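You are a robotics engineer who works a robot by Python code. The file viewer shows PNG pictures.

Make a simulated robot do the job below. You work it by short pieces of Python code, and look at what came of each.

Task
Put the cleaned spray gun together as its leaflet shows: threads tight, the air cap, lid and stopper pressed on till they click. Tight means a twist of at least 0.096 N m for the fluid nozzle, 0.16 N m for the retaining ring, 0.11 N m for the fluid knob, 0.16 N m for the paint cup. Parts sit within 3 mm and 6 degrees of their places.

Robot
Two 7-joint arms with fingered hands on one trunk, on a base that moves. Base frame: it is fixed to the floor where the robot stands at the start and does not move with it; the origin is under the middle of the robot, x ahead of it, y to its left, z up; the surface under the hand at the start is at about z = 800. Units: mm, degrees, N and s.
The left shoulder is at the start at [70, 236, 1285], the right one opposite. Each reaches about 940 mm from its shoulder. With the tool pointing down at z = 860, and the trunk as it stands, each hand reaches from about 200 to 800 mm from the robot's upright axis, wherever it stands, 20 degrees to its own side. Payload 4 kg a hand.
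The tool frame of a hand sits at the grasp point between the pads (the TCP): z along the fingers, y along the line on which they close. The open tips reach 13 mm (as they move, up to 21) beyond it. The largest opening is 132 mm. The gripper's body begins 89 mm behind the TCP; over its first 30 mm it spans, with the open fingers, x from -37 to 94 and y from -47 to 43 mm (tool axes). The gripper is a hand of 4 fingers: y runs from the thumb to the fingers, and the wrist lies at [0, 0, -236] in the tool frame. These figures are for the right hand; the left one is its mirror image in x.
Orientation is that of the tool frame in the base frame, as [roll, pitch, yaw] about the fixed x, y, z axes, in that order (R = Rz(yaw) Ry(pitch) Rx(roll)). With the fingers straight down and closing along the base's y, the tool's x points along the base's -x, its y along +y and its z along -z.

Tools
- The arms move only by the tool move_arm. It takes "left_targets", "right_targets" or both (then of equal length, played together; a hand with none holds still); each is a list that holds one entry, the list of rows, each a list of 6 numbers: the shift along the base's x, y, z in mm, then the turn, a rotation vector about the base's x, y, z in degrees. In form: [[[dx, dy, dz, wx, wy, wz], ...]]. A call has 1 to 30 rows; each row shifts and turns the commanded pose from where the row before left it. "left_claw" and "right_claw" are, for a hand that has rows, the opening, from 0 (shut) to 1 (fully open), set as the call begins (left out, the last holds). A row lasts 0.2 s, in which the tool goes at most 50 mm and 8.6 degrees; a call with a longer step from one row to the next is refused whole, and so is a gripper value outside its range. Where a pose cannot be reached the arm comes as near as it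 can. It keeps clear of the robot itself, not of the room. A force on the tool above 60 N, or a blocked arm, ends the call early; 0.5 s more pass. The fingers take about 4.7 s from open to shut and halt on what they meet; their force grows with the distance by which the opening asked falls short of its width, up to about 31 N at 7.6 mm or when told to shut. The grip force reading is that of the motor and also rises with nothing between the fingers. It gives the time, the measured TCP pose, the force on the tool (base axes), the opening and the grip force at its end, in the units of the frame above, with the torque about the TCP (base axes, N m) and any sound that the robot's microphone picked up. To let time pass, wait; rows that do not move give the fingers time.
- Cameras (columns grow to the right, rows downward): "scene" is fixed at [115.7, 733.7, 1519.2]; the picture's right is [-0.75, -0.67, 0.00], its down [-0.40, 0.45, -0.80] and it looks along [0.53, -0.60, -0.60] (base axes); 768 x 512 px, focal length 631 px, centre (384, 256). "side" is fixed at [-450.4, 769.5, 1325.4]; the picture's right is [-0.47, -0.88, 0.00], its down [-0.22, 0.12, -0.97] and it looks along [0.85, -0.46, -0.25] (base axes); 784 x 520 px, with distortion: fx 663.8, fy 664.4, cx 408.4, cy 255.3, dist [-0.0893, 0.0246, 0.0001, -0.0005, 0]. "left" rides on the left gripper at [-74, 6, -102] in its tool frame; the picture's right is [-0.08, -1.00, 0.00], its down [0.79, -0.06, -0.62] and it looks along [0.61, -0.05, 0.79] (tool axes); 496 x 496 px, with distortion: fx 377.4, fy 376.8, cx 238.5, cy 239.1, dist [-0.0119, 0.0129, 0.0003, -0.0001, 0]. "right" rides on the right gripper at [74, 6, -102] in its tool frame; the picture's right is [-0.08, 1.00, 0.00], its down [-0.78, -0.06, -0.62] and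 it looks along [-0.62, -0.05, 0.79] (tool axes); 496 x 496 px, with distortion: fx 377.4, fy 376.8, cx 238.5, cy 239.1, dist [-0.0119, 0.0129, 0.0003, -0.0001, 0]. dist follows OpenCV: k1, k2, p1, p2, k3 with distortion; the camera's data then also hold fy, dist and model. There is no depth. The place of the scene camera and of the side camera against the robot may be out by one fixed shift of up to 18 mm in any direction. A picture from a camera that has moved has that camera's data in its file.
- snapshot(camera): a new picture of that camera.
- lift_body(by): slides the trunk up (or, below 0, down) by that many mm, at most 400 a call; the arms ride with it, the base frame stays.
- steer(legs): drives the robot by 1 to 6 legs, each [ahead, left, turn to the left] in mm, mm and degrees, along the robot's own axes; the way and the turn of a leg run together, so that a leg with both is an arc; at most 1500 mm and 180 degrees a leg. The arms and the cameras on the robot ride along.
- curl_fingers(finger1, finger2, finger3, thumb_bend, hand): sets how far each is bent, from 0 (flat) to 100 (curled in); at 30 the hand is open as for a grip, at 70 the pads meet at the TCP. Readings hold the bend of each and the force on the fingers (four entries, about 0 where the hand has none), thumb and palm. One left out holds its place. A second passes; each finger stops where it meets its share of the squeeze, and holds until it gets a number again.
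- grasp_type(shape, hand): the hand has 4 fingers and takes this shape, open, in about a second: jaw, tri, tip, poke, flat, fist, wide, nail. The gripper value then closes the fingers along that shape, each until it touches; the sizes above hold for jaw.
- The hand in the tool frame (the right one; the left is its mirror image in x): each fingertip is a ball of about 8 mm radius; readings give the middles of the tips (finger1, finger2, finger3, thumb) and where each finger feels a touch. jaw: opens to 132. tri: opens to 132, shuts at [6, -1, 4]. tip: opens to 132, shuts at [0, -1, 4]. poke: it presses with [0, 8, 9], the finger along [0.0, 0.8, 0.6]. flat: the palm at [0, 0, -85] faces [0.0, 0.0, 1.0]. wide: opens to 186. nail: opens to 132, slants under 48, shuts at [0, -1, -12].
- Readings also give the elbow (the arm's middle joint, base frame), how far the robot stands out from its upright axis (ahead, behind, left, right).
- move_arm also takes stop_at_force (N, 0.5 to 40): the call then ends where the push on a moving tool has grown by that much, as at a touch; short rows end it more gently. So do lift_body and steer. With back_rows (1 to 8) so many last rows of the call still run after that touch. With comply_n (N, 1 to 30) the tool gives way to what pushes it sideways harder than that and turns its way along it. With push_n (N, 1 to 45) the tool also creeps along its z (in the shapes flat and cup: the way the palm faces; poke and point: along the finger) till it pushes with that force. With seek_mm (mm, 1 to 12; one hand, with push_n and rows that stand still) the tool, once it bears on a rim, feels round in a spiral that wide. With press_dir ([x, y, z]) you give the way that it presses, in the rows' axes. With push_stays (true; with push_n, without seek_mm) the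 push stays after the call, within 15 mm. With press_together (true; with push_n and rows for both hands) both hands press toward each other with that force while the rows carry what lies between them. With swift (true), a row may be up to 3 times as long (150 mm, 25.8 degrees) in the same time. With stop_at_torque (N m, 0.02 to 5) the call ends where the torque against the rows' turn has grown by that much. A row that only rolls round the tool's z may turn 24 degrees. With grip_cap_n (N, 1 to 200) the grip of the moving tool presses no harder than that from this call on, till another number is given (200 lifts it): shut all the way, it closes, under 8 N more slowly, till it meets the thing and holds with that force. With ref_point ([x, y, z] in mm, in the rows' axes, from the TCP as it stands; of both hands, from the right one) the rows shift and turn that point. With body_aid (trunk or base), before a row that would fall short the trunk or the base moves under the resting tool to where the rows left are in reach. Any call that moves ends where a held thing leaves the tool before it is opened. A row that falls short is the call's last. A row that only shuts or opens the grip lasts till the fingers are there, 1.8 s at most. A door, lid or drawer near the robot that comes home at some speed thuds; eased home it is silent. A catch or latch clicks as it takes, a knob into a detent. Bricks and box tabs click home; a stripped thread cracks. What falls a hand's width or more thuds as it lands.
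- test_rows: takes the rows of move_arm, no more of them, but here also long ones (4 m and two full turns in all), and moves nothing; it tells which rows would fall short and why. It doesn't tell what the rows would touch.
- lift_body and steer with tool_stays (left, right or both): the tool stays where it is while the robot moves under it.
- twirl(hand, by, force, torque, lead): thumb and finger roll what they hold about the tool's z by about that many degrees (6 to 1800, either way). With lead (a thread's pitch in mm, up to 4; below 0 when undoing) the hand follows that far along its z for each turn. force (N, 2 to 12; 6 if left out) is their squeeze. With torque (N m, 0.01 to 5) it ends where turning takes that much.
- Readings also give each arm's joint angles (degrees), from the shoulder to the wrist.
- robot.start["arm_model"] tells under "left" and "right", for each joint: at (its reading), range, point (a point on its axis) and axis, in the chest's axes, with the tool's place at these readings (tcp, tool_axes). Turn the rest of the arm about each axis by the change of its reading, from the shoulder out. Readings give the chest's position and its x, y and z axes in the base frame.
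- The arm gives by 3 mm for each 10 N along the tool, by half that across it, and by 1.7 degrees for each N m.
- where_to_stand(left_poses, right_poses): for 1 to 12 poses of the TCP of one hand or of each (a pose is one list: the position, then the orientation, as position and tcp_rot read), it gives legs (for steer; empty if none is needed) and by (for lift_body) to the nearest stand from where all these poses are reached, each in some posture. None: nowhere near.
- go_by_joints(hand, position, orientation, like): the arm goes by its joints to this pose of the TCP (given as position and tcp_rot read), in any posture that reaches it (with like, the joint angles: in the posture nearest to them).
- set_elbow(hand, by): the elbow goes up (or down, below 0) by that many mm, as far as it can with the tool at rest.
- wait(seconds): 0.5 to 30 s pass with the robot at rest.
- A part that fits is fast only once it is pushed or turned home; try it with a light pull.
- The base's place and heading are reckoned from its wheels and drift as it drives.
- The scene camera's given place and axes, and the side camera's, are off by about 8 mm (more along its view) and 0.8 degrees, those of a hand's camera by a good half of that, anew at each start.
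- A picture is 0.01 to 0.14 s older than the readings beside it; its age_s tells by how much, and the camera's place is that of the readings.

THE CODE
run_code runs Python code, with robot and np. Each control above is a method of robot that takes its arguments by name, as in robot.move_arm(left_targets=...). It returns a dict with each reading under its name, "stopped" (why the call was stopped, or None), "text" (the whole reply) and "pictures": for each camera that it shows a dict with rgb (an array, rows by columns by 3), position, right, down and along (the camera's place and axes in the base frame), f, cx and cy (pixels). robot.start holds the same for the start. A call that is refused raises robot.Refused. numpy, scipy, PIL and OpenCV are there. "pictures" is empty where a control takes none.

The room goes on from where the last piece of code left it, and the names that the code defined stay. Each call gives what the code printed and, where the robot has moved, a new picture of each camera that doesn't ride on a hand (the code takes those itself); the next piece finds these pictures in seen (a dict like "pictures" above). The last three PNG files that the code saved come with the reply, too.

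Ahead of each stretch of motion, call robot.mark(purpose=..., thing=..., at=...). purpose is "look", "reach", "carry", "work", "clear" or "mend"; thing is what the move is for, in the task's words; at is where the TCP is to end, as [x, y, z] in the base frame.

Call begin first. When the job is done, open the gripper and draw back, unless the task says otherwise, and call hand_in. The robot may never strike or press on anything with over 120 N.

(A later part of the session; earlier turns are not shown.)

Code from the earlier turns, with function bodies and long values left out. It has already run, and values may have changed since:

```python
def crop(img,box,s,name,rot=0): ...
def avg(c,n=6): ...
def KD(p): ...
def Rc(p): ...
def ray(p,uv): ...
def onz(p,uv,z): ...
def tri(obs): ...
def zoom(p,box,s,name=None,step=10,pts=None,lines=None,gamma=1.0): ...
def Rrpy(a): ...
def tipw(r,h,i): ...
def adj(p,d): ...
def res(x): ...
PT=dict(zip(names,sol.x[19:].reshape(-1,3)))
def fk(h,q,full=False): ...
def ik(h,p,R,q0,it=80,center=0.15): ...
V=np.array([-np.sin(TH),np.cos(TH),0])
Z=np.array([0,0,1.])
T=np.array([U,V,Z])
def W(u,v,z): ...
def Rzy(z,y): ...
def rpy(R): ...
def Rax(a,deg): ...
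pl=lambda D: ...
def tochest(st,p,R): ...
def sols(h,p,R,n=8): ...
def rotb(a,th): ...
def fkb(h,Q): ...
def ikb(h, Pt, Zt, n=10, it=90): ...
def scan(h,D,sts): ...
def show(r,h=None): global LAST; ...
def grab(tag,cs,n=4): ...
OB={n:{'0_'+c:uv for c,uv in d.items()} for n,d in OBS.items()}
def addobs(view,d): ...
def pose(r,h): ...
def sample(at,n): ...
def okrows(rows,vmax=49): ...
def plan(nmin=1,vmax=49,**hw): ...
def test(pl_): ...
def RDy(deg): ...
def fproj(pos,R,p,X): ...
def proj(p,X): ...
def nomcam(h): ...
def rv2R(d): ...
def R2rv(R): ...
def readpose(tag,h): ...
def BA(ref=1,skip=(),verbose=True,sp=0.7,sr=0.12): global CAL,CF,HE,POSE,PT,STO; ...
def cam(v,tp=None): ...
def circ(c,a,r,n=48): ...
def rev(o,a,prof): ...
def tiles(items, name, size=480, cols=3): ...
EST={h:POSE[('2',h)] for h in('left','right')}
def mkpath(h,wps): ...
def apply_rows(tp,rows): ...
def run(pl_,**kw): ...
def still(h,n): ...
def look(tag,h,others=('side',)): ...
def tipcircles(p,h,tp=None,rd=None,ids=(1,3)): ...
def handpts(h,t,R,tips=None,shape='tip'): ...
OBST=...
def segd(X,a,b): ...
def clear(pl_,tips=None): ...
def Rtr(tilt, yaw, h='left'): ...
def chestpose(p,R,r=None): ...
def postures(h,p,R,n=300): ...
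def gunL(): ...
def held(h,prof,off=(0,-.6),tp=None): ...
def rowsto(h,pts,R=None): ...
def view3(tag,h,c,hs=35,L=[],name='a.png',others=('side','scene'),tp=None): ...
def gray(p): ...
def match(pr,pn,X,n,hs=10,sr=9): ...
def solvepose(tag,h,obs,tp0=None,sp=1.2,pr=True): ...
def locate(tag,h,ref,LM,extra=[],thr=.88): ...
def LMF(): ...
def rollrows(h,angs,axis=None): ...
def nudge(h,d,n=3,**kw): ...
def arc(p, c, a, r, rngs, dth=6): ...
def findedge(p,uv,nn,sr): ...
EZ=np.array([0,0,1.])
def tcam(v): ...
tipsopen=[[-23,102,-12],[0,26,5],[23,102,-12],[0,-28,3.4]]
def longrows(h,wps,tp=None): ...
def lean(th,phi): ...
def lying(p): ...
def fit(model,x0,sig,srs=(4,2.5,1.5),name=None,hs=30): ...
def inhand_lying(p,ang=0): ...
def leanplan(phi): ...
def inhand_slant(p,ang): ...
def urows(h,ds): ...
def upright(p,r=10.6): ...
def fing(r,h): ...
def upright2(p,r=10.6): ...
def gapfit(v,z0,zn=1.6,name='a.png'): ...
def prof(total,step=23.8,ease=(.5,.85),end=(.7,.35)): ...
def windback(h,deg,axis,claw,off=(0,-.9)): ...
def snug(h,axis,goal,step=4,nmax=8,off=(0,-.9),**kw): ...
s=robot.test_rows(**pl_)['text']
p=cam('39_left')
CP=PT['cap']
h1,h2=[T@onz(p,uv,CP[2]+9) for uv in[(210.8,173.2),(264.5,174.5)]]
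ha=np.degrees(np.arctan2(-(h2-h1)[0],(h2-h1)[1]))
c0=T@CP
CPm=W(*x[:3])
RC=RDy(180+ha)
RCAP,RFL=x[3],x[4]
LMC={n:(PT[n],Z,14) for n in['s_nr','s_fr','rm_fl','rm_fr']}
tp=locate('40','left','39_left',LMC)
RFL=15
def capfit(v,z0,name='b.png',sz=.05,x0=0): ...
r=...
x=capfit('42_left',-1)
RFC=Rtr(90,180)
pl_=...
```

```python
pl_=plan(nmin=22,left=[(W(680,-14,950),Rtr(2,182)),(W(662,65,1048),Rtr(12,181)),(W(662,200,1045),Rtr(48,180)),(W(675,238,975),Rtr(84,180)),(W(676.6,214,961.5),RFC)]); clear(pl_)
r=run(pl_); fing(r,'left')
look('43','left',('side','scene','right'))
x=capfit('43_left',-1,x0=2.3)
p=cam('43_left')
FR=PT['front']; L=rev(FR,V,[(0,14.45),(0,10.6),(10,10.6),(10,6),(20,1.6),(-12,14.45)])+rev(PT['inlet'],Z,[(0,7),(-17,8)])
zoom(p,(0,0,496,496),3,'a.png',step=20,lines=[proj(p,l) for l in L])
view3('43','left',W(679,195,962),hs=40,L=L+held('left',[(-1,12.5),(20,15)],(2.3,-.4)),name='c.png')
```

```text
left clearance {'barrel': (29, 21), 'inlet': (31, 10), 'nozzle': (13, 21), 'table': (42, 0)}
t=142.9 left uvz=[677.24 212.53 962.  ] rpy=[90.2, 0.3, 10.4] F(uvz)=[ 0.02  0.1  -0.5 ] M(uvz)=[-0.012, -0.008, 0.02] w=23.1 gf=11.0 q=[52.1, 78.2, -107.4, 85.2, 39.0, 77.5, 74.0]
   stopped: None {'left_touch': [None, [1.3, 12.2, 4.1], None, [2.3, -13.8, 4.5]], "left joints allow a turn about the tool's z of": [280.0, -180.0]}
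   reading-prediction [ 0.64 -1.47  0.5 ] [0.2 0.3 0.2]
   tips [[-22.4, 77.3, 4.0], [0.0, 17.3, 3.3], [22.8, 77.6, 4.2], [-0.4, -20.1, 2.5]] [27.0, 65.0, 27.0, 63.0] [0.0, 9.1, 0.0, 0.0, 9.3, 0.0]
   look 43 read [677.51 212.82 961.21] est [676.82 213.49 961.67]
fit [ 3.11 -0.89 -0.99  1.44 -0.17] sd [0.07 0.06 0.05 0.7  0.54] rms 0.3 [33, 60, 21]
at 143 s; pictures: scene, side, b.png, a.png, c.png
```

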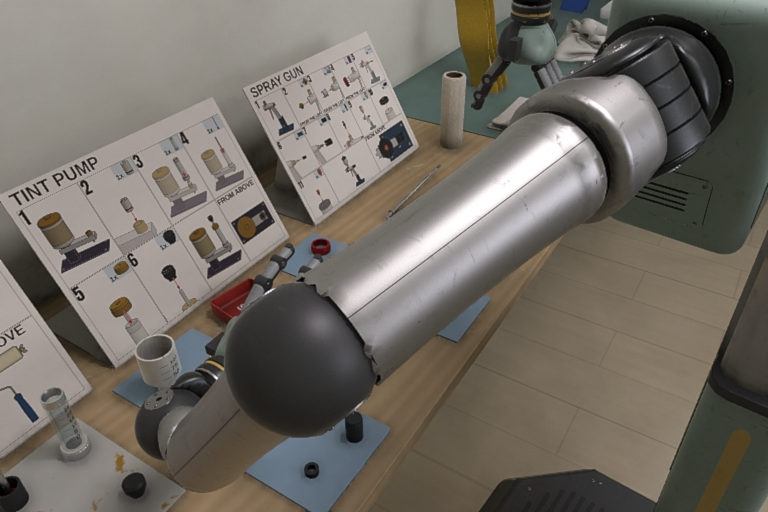

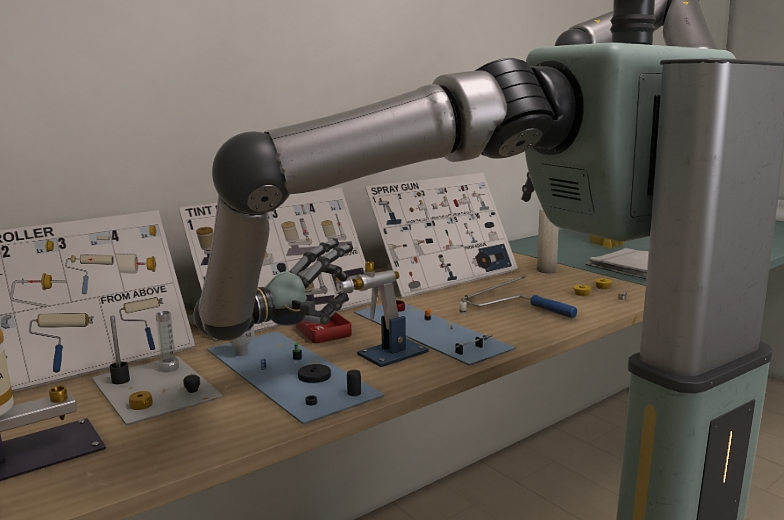

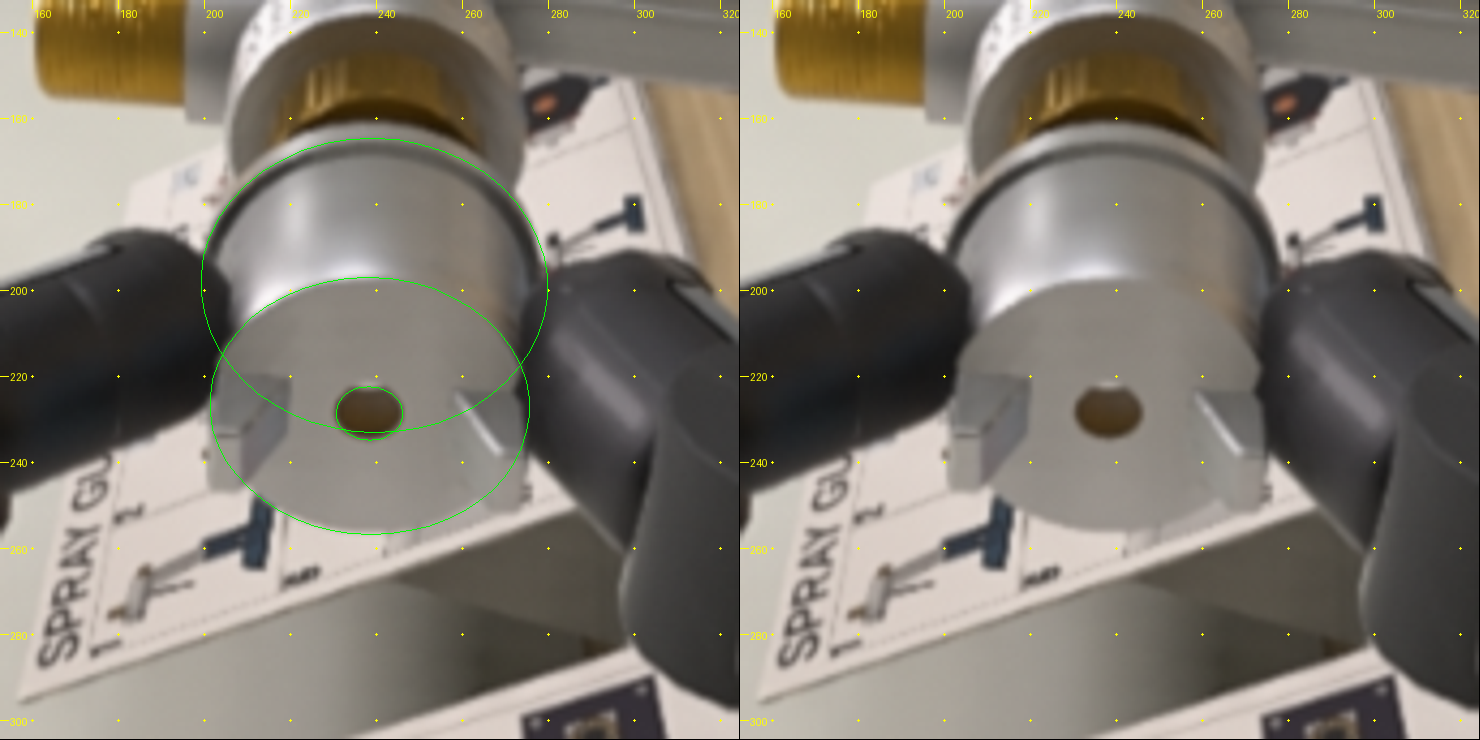

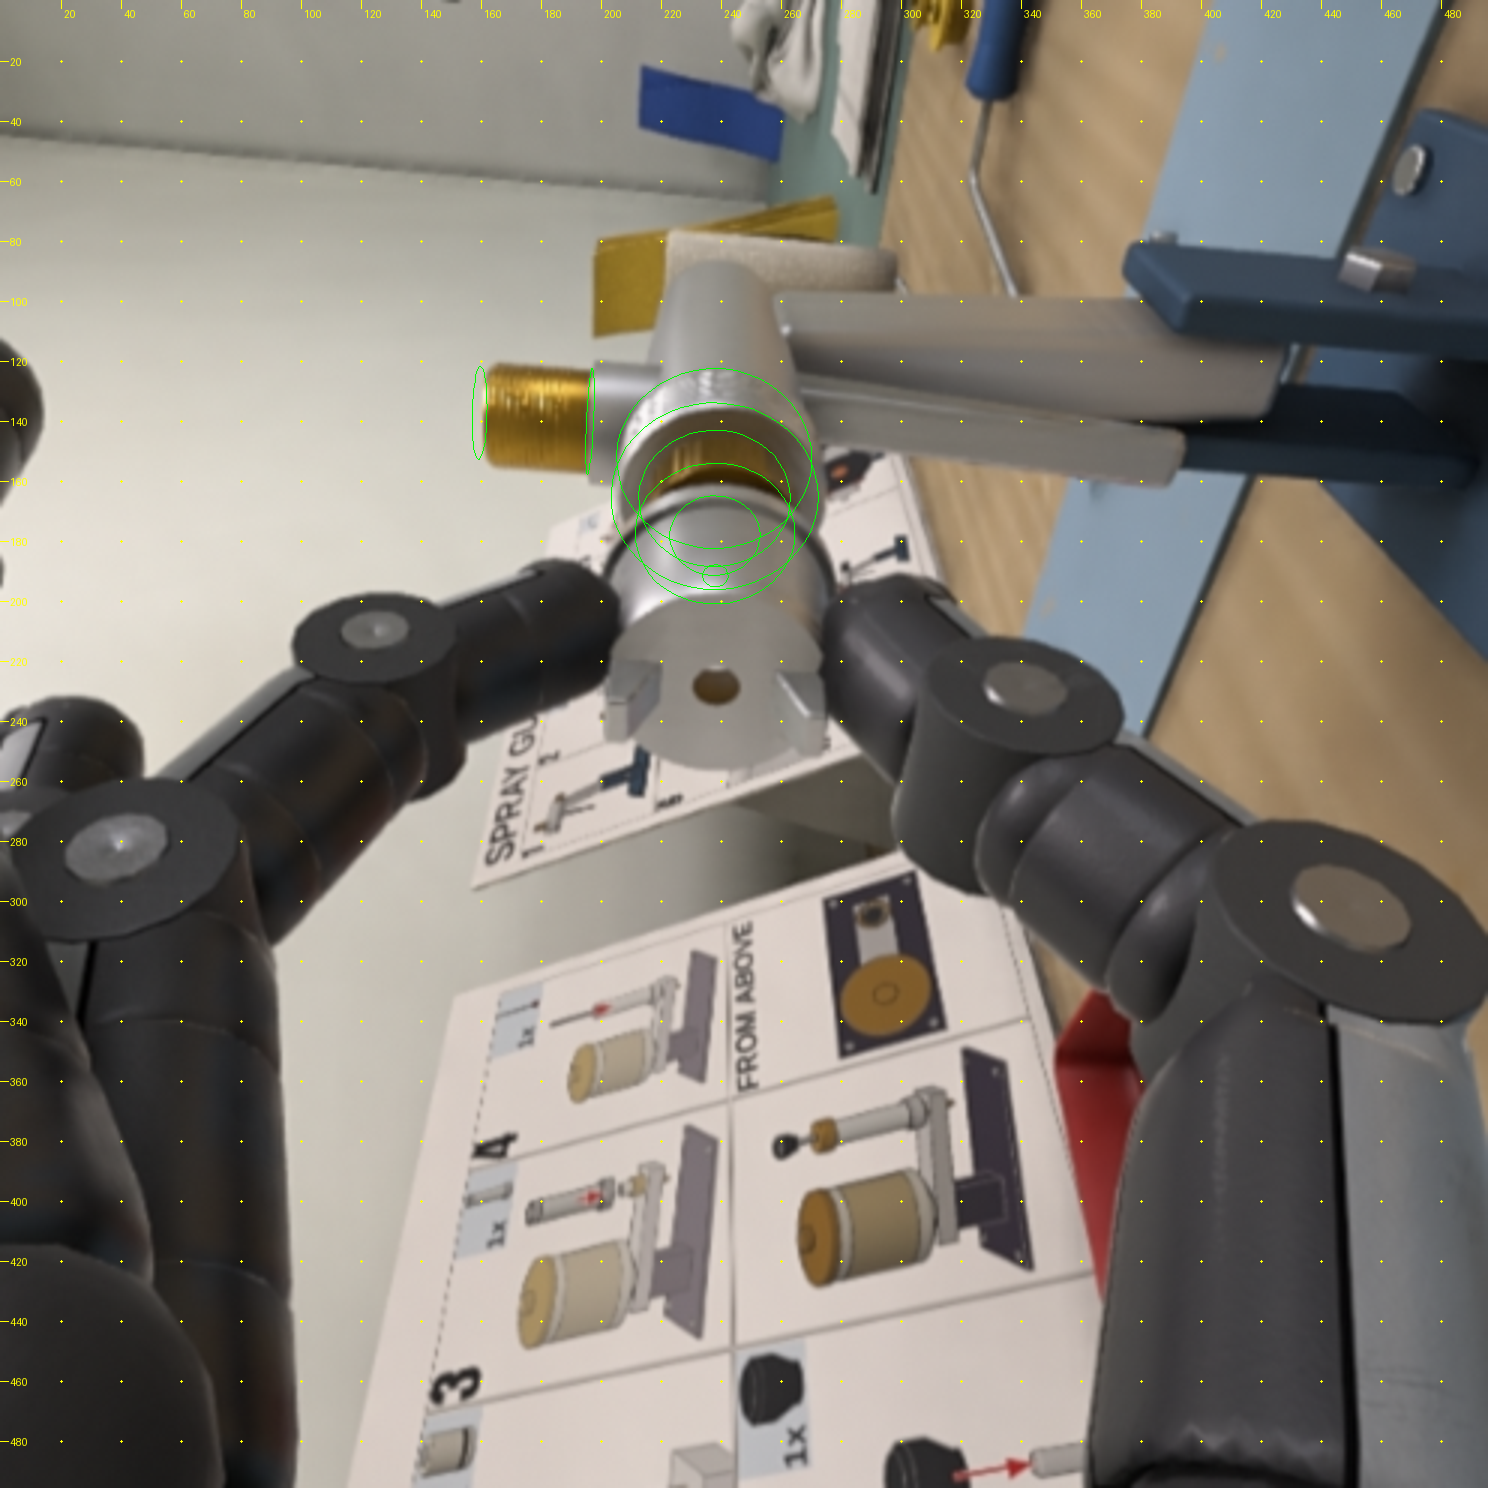

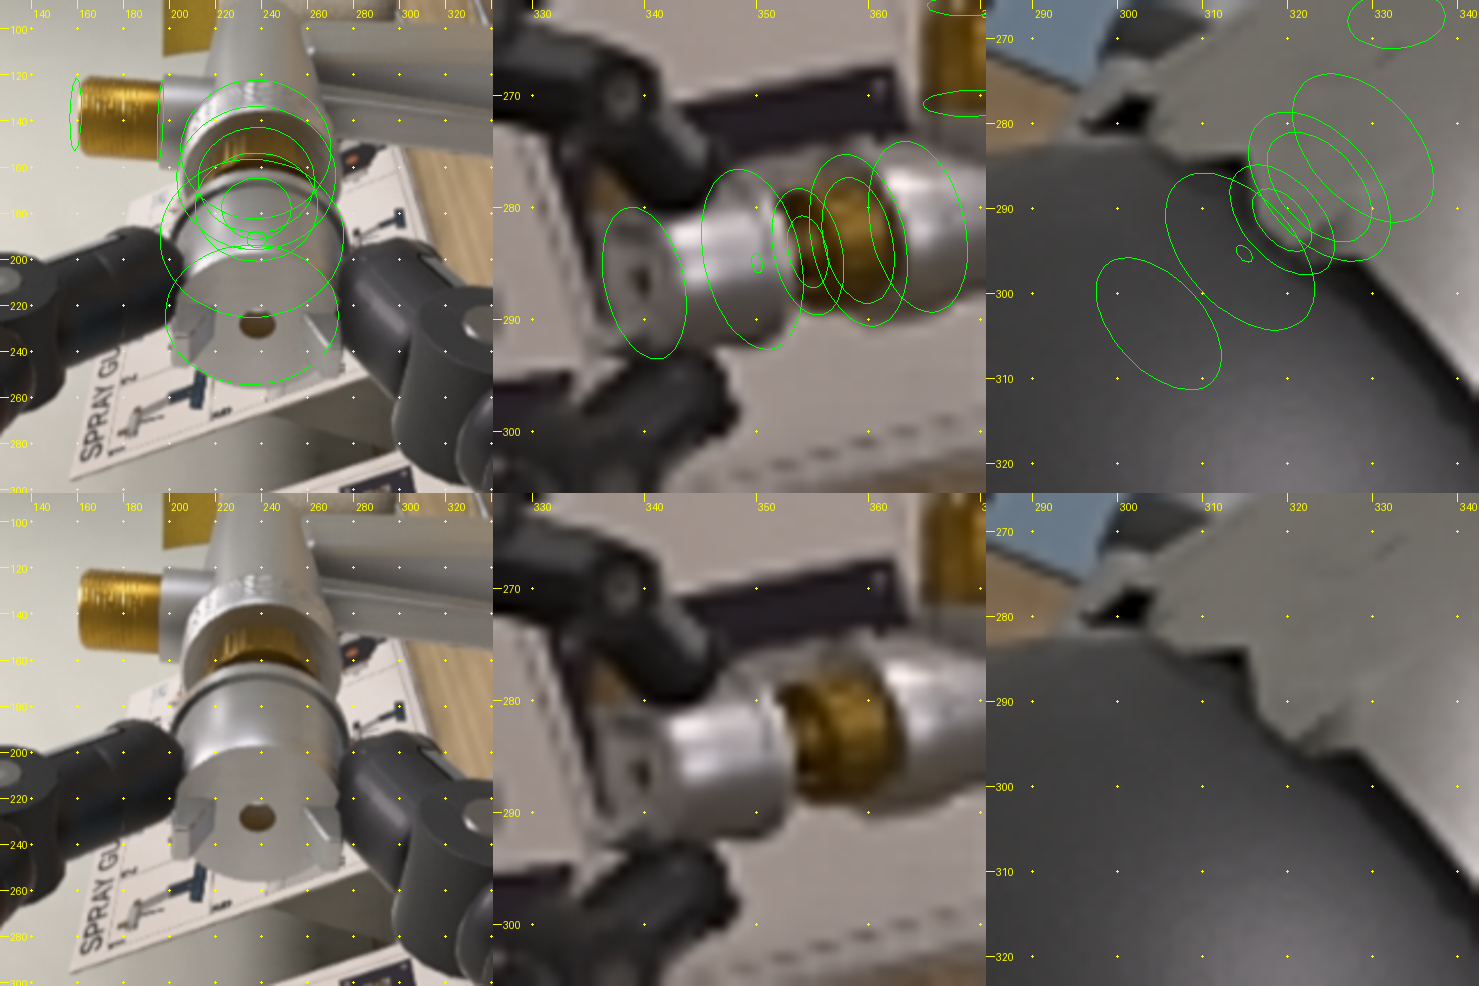

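```python
def frontfit(v,z0,x0=0,y0=0,noz=True,name=None,rng=85):
    p=tcam(v)
    def m(x):
        o=np.array(x); L=[(p,o,EZ,14.45,[(-rng,rng)])]
        if noz: L+=[(p,o,EZ,10.6,[(-60,60)]),(p,o-10*EZ,EZ,10.6,[(-45,45)])]
        return L
    return fit(m,[x0,y0,z0],[2,2,.05],name=name)
t,R=readpose('43','left')[:2]; f0=R.T@(FR-t); print(f0)
f=frontfit('43_left',f0[2],f0[0],f0[1])
tp=solvepose('43','left',[('front',FR,proj(tcam('43_left'),f)[0]),('s_nr',PT['s_nr'],(469.8,56.2)),('bolt',PT['bolt'],(458.5,88.2))])
f=tp[1].T@(FR-tp[0]); print('front in tool',f)
mouth=x[:3]+21*(rv2R([x[3],x[4],0])@EZ); d=T@(FR-(tp[0]+tp[1]@mouth)); print('mouth to face',d)
EST['left']=tp
r=run(urows('left',[(d[0],-2.5,d[2]),(0,-3,0),(0,-2.5,0),(0,-2,0),(0,-1.5,0),(0,-1.5,0),(0,-1.5,0),(0,-1.5,0),(0,-1.5,0),(0,-1.5,0),(0,-1.5,0),(0,-1.5,0)]),stop_at_force=4); fing(r,'left')
look('44','left',('side',))
x=capfit('44_left',-1,x0=3)
t,R=readpose('44','left')[:2]; f0=R.T@(FR-t); print(f0); f=frontfit('44_left',f0[2],f0[0],f0[1],noz=False)
view3('44','left',W(679,188,962),hs=40,name='c.png',others=('side',))
```

```text
[ 1.17 -0.59 40.14]
fit [ 1.85 -1.68 40.14] sd [0.08 0.11 0.05] rms 0.27 [27, 19, 14]
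   located 43 [676.51 213.32 962.26] sd [0.36 0.61 0.2 ] drot [-0.02  0.01  0.04] {'front': [-0.1, 0.1], 's_nr': [-0.4, 0.7], 'bolt': [0.6, -1.0]}
front in tool [ 2.14 -1.65 40.64]
mouth to face [ -0.8  -20.65  -0.29]
t=145.8 left uvz=[675.27 192.56 960.5 ] rpy=[90.2, 0.3, 10.4] F(uvz)=[0.07 2.63 0.8 ] M(uvz)=[-0.023, -0.016, 0.04] w=23.1 gf=20.1 q=[57.4, 78.3, -112.5, 89.1, 33.9, 74.1, 68.8]
   stopped: None {'left_touch': [None, [0.8, 12.4, 5.1], None, [1.4, -14.5, 3.0]], "left joints allow a turn about the tool's z of": [270.0, -180.0]}
   reading-prediction [-0.44  1.25 -1.47] [ 0.03 -0.09 -0.11]
   tips [[-22.9, 78.2, 4.3], [0.0, 17.3, 3.3], [22.8, 77.6, 4.2], [-0.4, -20.1, 2.5]] [26.0, 65.0, 27.0, 63.0] [0.0, 11.8, 0.0, 0.0, 11.7, 0.0]
   look 44 read [675.3  192.89 960.91] est [675.67 191.44 961.82]
fit [ 3.64 -0.94 -0.99  0.12  0.6 ] sd [0.07 0.06 0.05 0.65 0.49] rms 0.22 [34, 60, 21]
[ 3.48 -0.37 20.21]
fit [ 5.2  -0.98 20.21] sd [0.13 0.22 0.05] rms 0.37 [22]
at 146 s; pictures: scene, side, b.png, c.png
```

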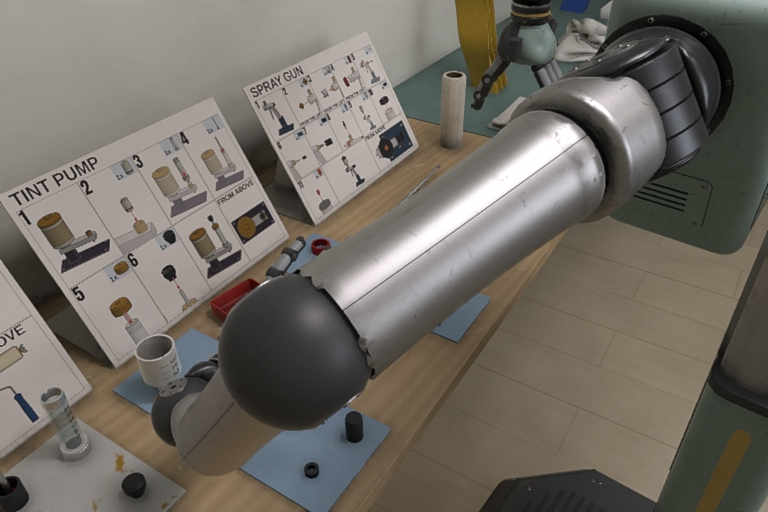

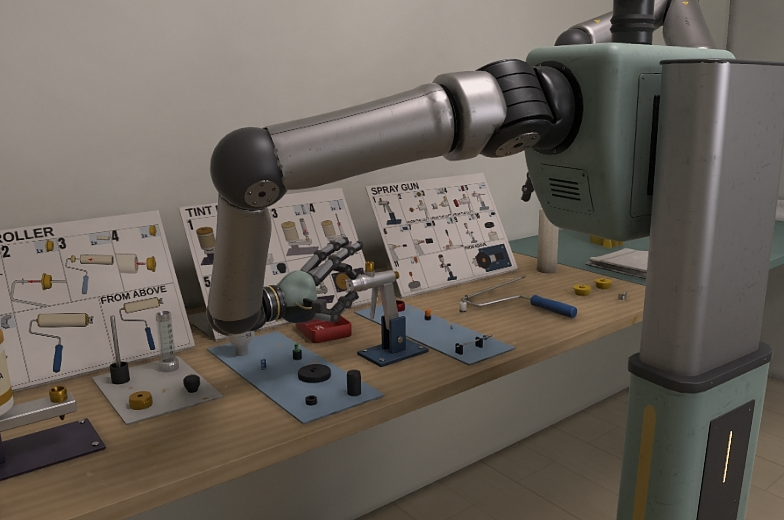

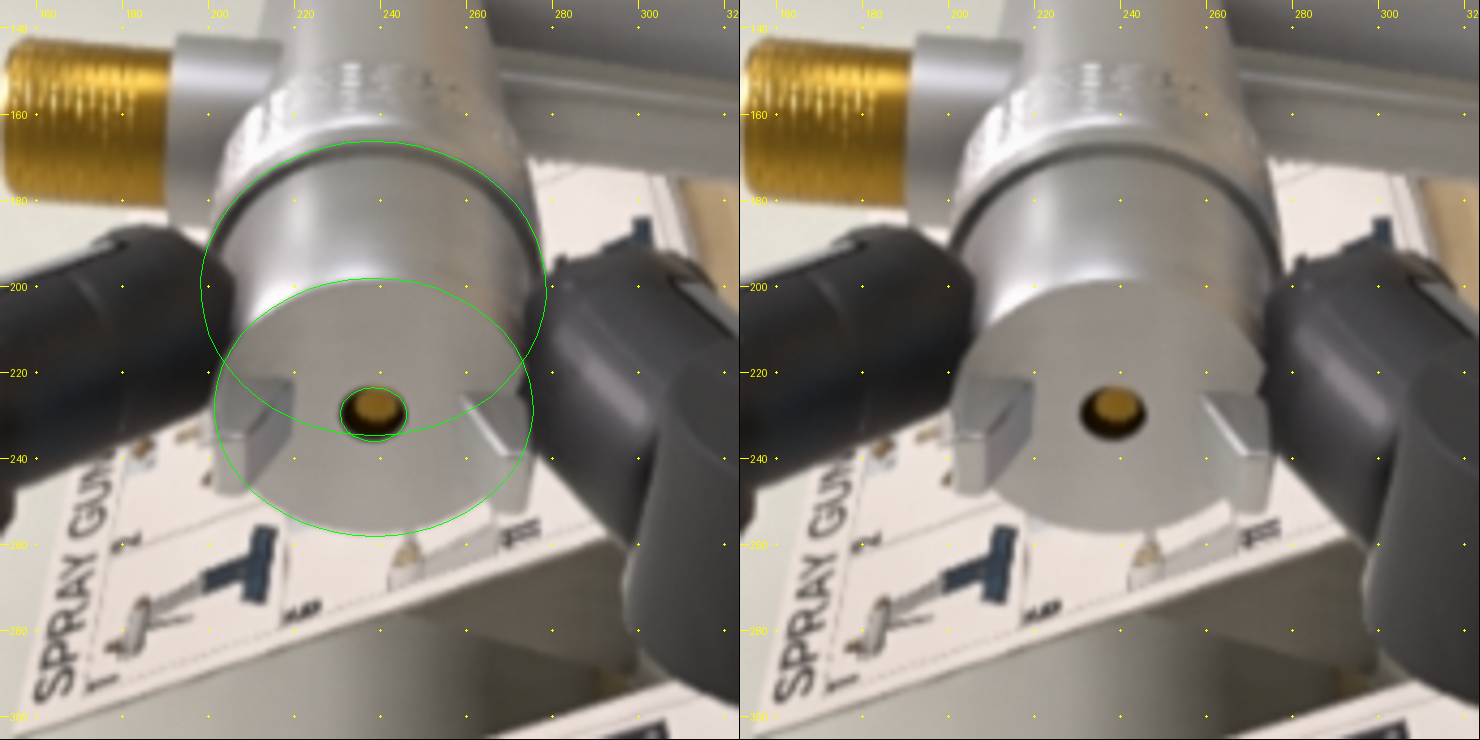

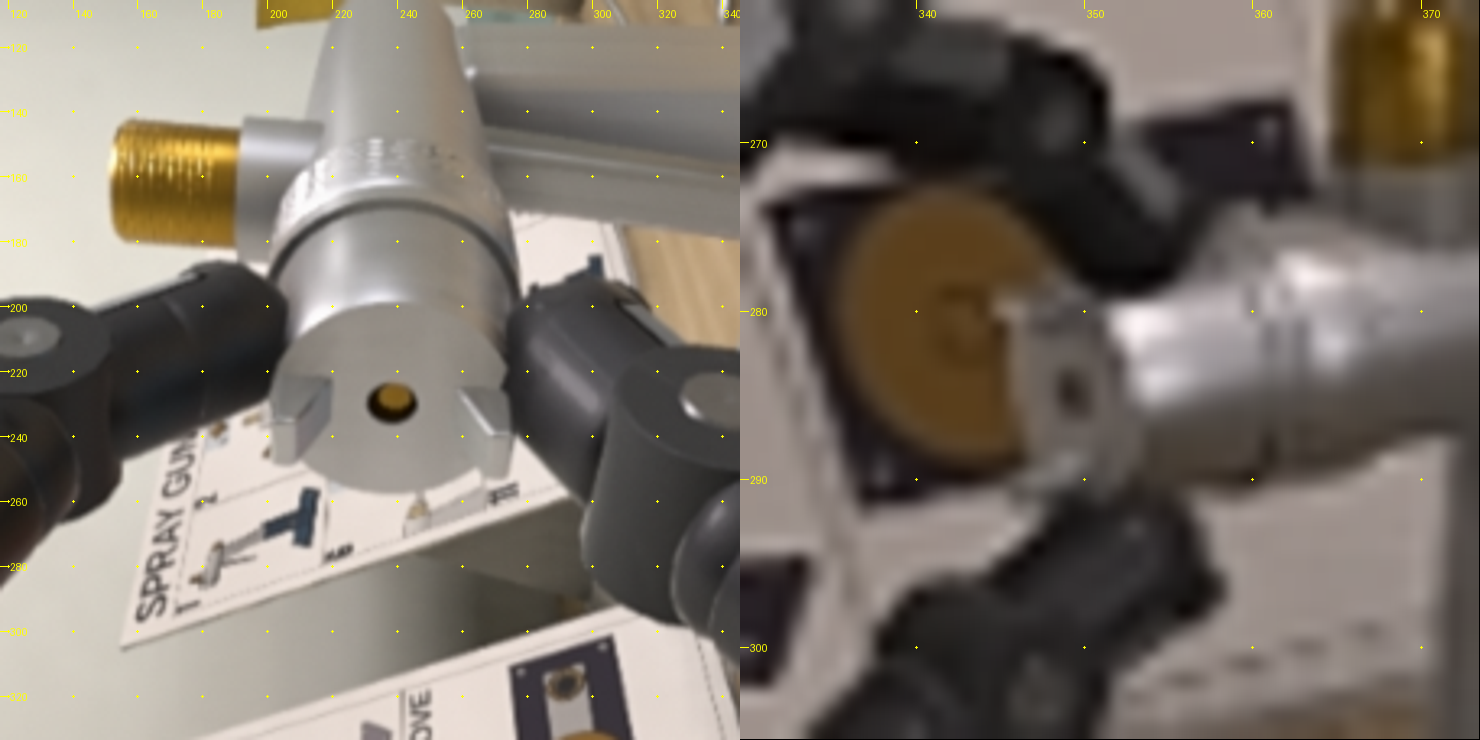

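```python
robot.mark(purpose='work',thing='air cap',at=list(W(675.3,191.5,961)))
r=nudge('left',(0,0,0),n=4,push_n=12); fing(r,'left')
look('45','left',('side',))
x=capfit('45_left',-1,x0=3)
view3('45','left',W(679,188,962),hs=40,name='c.png',others=('side',))
```

```text
t=146.9 left uvz=[674.57 190.35 960.6 ] rpy=[90.3, 0.4, 10.7] F(uvz)=[-1.73 11.28 -1.6 ] M(uvz)=[0.015, 0.028, 0.0] w=24.0 gf=25.6 q=[58.4, 78.4, -113.4, 89.9, 32.6, 73.4, 67.7]
   stopped: None {'left_mean force': [-3.26, 7.57, -1.22], 'left_touch': [None, [1.1, 11.5, 3.6], None, [1.9, -13.4, 3.0]], 'right_mean force': [-0.11, 0.0, -0.09], "left joints allow a turn about the tool's z of": [270.0, -170.0], 'heard': 'snap'}
   reading-prediction [-1.1  -1.09 -1.22] [0.12 0.06 0.25]
   meanF uvz [-1.87  8.03 -1.22]
   tips [[-22.9, 78.2, 4.3], [0.0, 17.3, 3.3], [22.8, 77.6, 4.2], [-0.2, -19.4, 2.4]] [26.0, 65.0, 27.0, 63.0] [0.1, 23.0, 0.1, 0.0, 24.5, 0.0]
   look 45 read [674.24 189.93 961.19] est [674.57 190.35 960.6 ]
fit [ 5.22 -1.   -1.01 -0.36  0.11] sd [0.06 0.06 0.05 0.65 0.47] rms 0.2 [33, 60, 21]
at 147 s; pictures: scene, side, b.png, c.png
```

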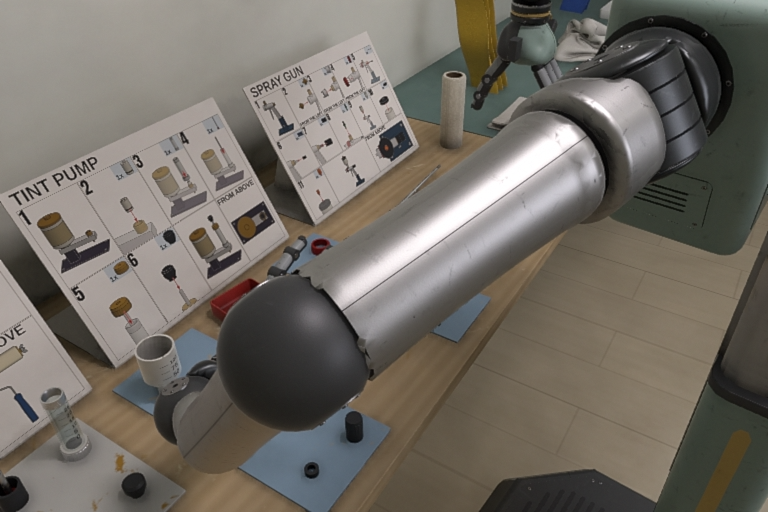

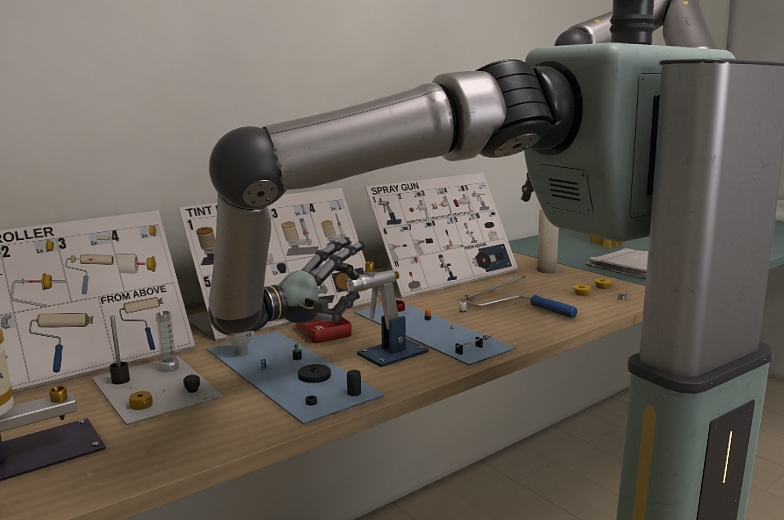

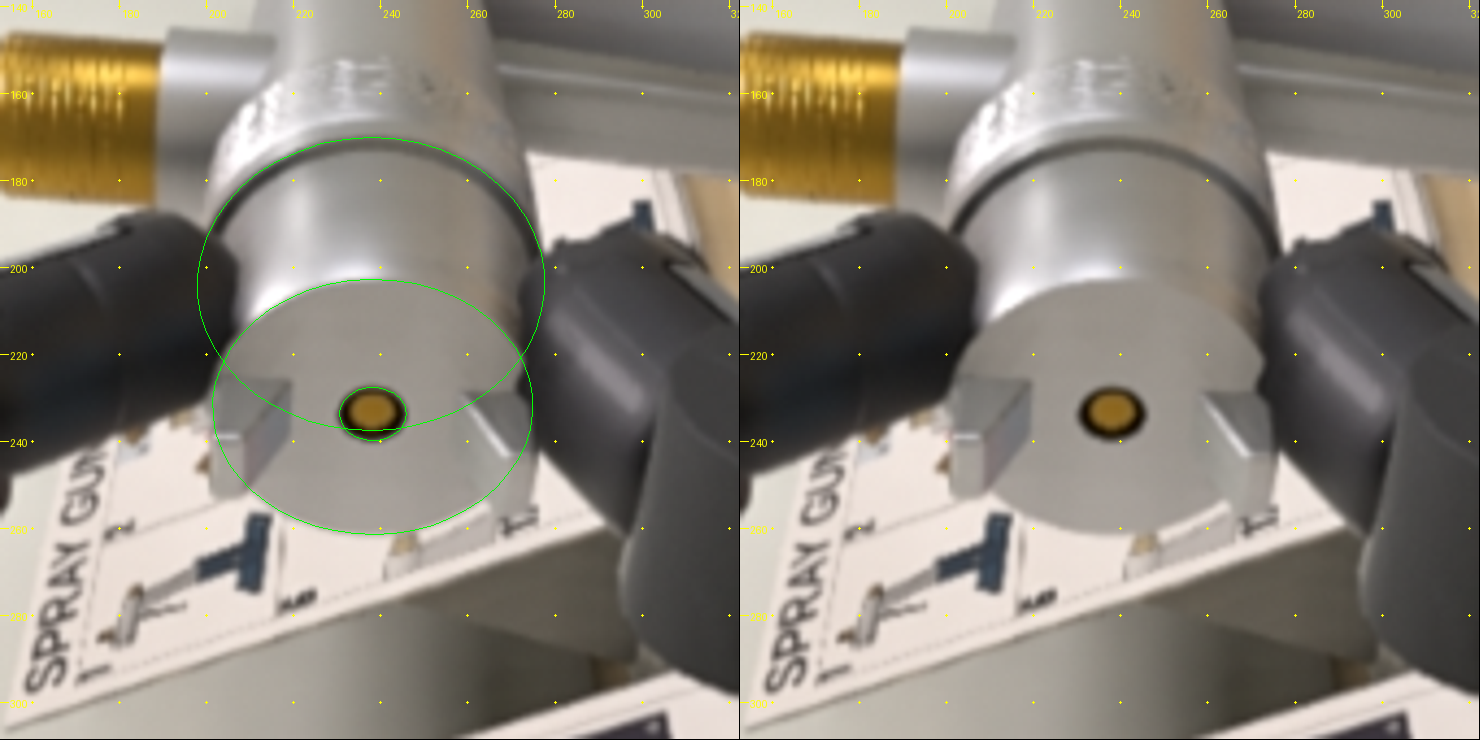

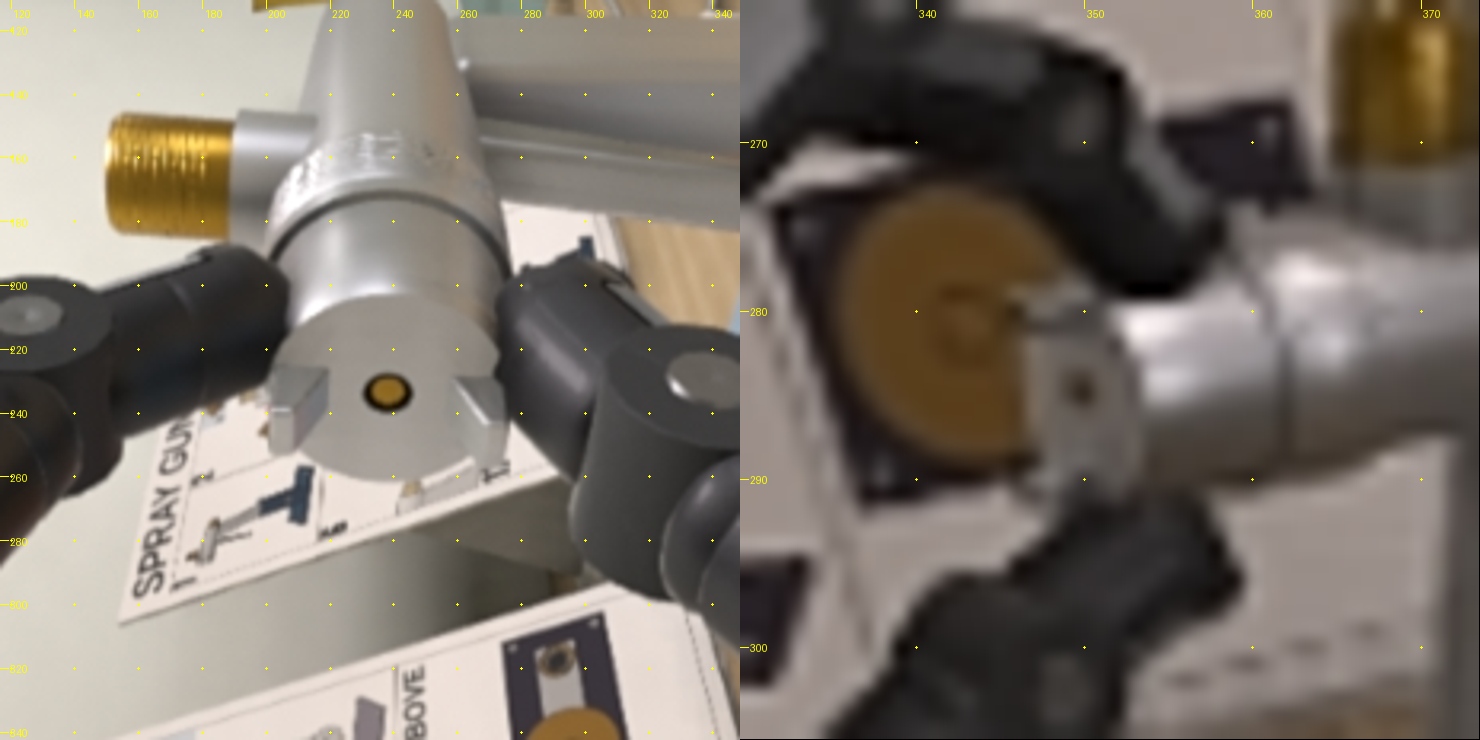

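```python
def pullcheck(h,axis,first=2.5,goal=1.8,k=1.9,maxd=10):
    # axis: the way out
    tot=0; d=first
    while True:
        r=run({h+'_targets':[[list(map(float,np.r_[axis*d,0,0,0])),[0]*6,[0]*6,[0]*6]]}); tot+=d
        f=np.array(r[h+'_mean force'])@axis; print('   pull',round(tot,1),'mm force',round(f,2))
        if f<-goal*.7 or tot>=maxd or r['stopped'] or r.get('heard'): return r
        d=min((f+goal)/k,maxd-tot)
r=pullcheck('left',V,first=3,maxd=8.5)
look('46','left',('side',))
view3('46','left',W(679,188,962),hs=40,name='c.png',others=('side',))
```

```text
t=147.8 left uvz=[674.76 190.83 960.5 ] rpy=[90.1, 0.3, 10.4] F(uvz)=[-3.92  8.12  0.5 ] M(uvz)=[-0.074, -0.017, -0.01] w=23.9 gf=25.3 q=[57.6, 78.1, -112.6, 89.3, 33.4, 73.8, 68.3]
   stopped: None {'left_mean force': [-5.05, 6.53, 0.96], 'left_touch': [None, [0.7, 12.5, 3.4], None, [2.2, -13.3, 3.2]], 'right_mean force': [0.08, 0.18, -0.28], "left joints allow a turn about the tool's z of": [270.0, -180.0]}
   reading-prediction [ 0.19 -2.53 -0.1 ] [-0.2 -0.1 -0.3]
   pull 3 mm force 7.32
t=148.7 left uvz=[675.23 191.76 960.3 ] rpy=[90.1, 0.6, 10.2] F(uvz)=[-2.98 -0.18 -3.1 ] M(uvz)=[-0.023, -0.016, -0.01] w=23.8 gf=24.3 q=[57.0, 78.2, -112.1, 89.0, 33.7, 74.3, 68.8]
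   stopped: None {'left_mean force': [-3.0, -0.75, -2.89], 'left_touch': [None, [0.6, 12.1, 3.7], None, [1.8, -13.6, 3.1]], 'right_mean force': [-0.11, -0.03, -0.2], "left joints allow a turn about the tool's z of": [270.0, -180.0]}
   reading-prediction [ 0.64 -6.14 -0.29] [-0.1   0.25 -0.35]
   pull 7.8 mm force -0.21
t=149.6 left uvz=[675.25 191.86 960.3 ] rpy=[90.1, 0.6, 10.3] F(uvz)=[-3.49 -1.3  -2.4 ] M(uvz)=[-0.024, 0.035, 0.0] w=23.8 gf=24.7 q=[57.0, 78.1, -112.1, 89.0, 33.7, 74.3, 68.8]
   stopped: None {'left_mean force': [-2.99, -1.47, -2.94], 'left_touch': [None, [0.8, 12.1, 3.6], None, [2.3, -14.1, 2.8]], 'right_mean force': [0.03, -0.1, 0.01], "left joints allow a turn about the tool's z of": [270.0, -180.0]}
   reading-prediction [ 0.02 -0.6   0.  ] [-0.  -0.   0.1]
   pull 8.5 mm force -0.92
   look 46 read [675.3  191.53 960.63] est [675.23 192.4  960.3 ]
at 150 s; pictures: scene, side, c.png
```

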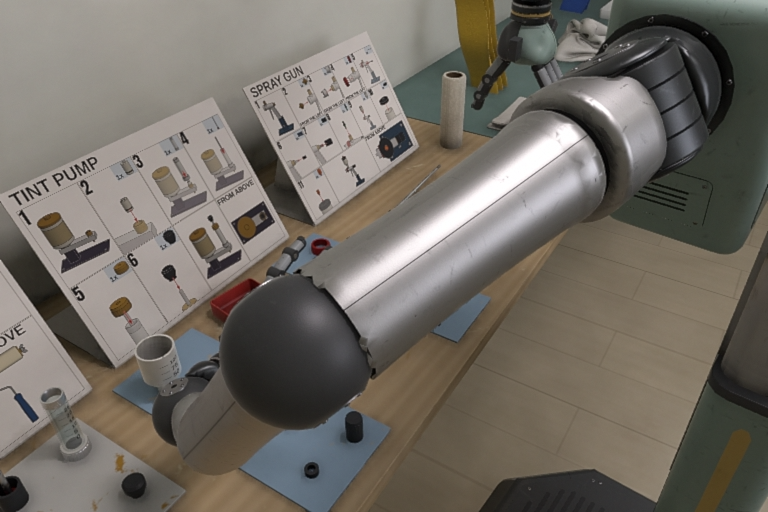

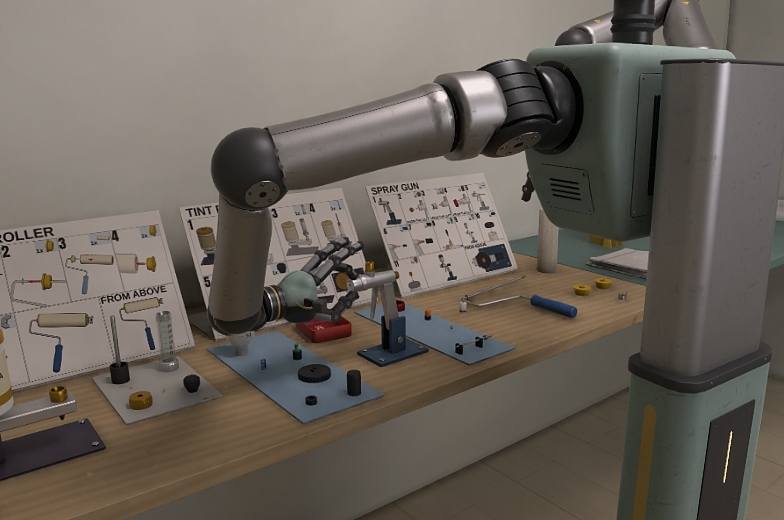

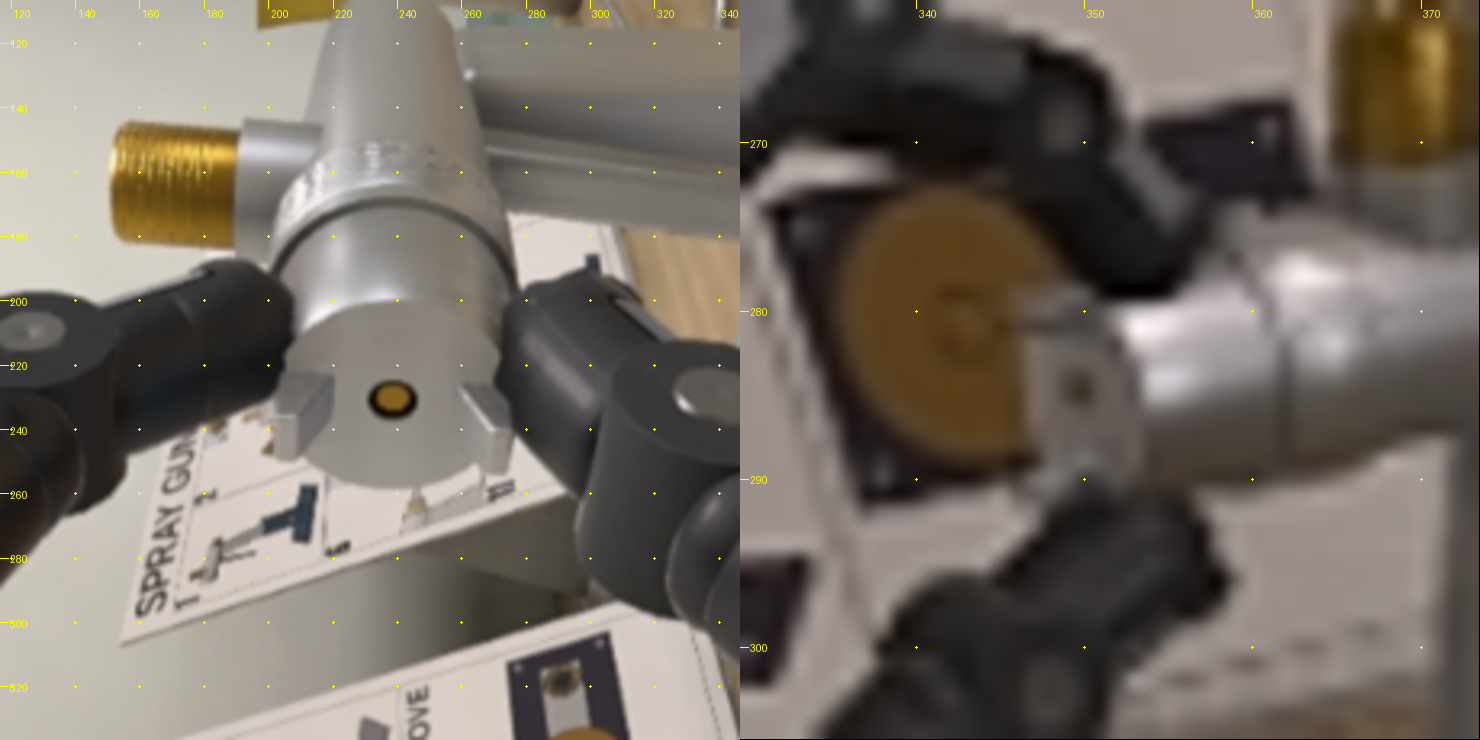

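```python
robot.mark(purpose='clear',thing='air cap',at=list(W(678,228,975)))
r=run(still('left',1),left_claw=0.27)
assert r['left_gripper_width']>30
EST['left']=pose(r,'left')
OBST['nozzle']=(W(679,173,960.5),W(679,192,960.5),14)
RG_=PT['ring']; print('wire',T@onz(cam('2_right'),(47,95),803),'white',T@onz(cam('2_right'),(65,148),810))
robot.mark(purpose='reach',thing='retaining ring',at=list(RG_))
pl_=plan(left=[(W(677,226,968),Rtr(84,180)),(W(725,215,1015),Rtr(52,180)),(W(800,90,1000),Rtr(20,180)),(W(868,-45,910),Rtr(3,180)),(RG_+38*Z,RDy(180))]); clear(pl_)
s=robot.test_rows(**pl_)['text']; print(s)
if s.startswith('every'):
    r=run(pl_,left_claw=0.4)
    look('47','left',('side','scene'))
    p=cam('47_left')
    RING=[(0,13.3),(0,17),(-3,18.7),(-16,18.7)]
    zoom(p,(0,0,496,496),3,'a.png',step=20,pts=proj(p,[PT[n] for n in ['rm_fr','rm_fl','ring']]))
    view3('47','left',RG_-6*Z,hs=35,L=rev(RG_,Z,RING),name='c.png')
    tiles([(cam(v),W(679,180,962),35,[]) for v in['47_side','47_scene']],'b.png',size=500)
```

```text
t=151.1 left uvz=[676.22 193.31 962.6 ] rpy=[90.1, 0.3, 10.4] F(uvz)=[-0.58  0.71  0.4 ] M(uvz)=[-0.012, -0.008, -0.03] w=36.0 gf=0.1 q=[57.2, 78.2, -112.0, 89.0, 33.7, 74.2, 68.8]
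   stopped: None {'left_mean force': [-0.88, -0.58, -1.17], 'right_mean force': [-0.02, 0.03, -0.06], "left joints allow a turn about the tool's z of": [270.0, -180.0]}
   reading-prediction [0.99 0.91 2.3 ] [ 0.   -0.3   0.15]
wire [ 776.26 -228.5   803.  ] white [ 775.29 -175.53  810.  ]
left clearance {'barrel': (24, 0), 'inlet': (33, 0), 'trigger': (42, 0), 'ring': (24, 15), 'nozzle': (2, 0), 'table': (41, 15)}
every row is in reach
left fingertips at the last pose, as now bent (base frame): [[870.0, -6.0, 862.0], [881.0, 66.0, 851.0], [915.0, 2.0, 861.0], [872.0, 117.0, 853.0]]
t=155.8 left uvz=[880.71 -67.22 857.7 ] rpy=[179.9, 0.2, 9.8] F(uvz)=[-0.52 -0.62  1.3 ] M(uvz)=[0.056, 0.031, -0.01] w=52.2 gf=0.0 q=[92.6, 3.6, -122.5, 58.9, -62.5, 18.4, 64.0]
   stopped: None {"left joints allow a turn about the tool's z of": [250.0, -120.0]}
   reading-prediction [ 1.8  -0.97  0.01] [-0.1  0.2 -0.4]
   look 47 read [880.4  -66.57 857.86] est [879.54 -66.59 857.7 ]
at 156 s; pictures: scene, side, a.png, c.png, b.png
```

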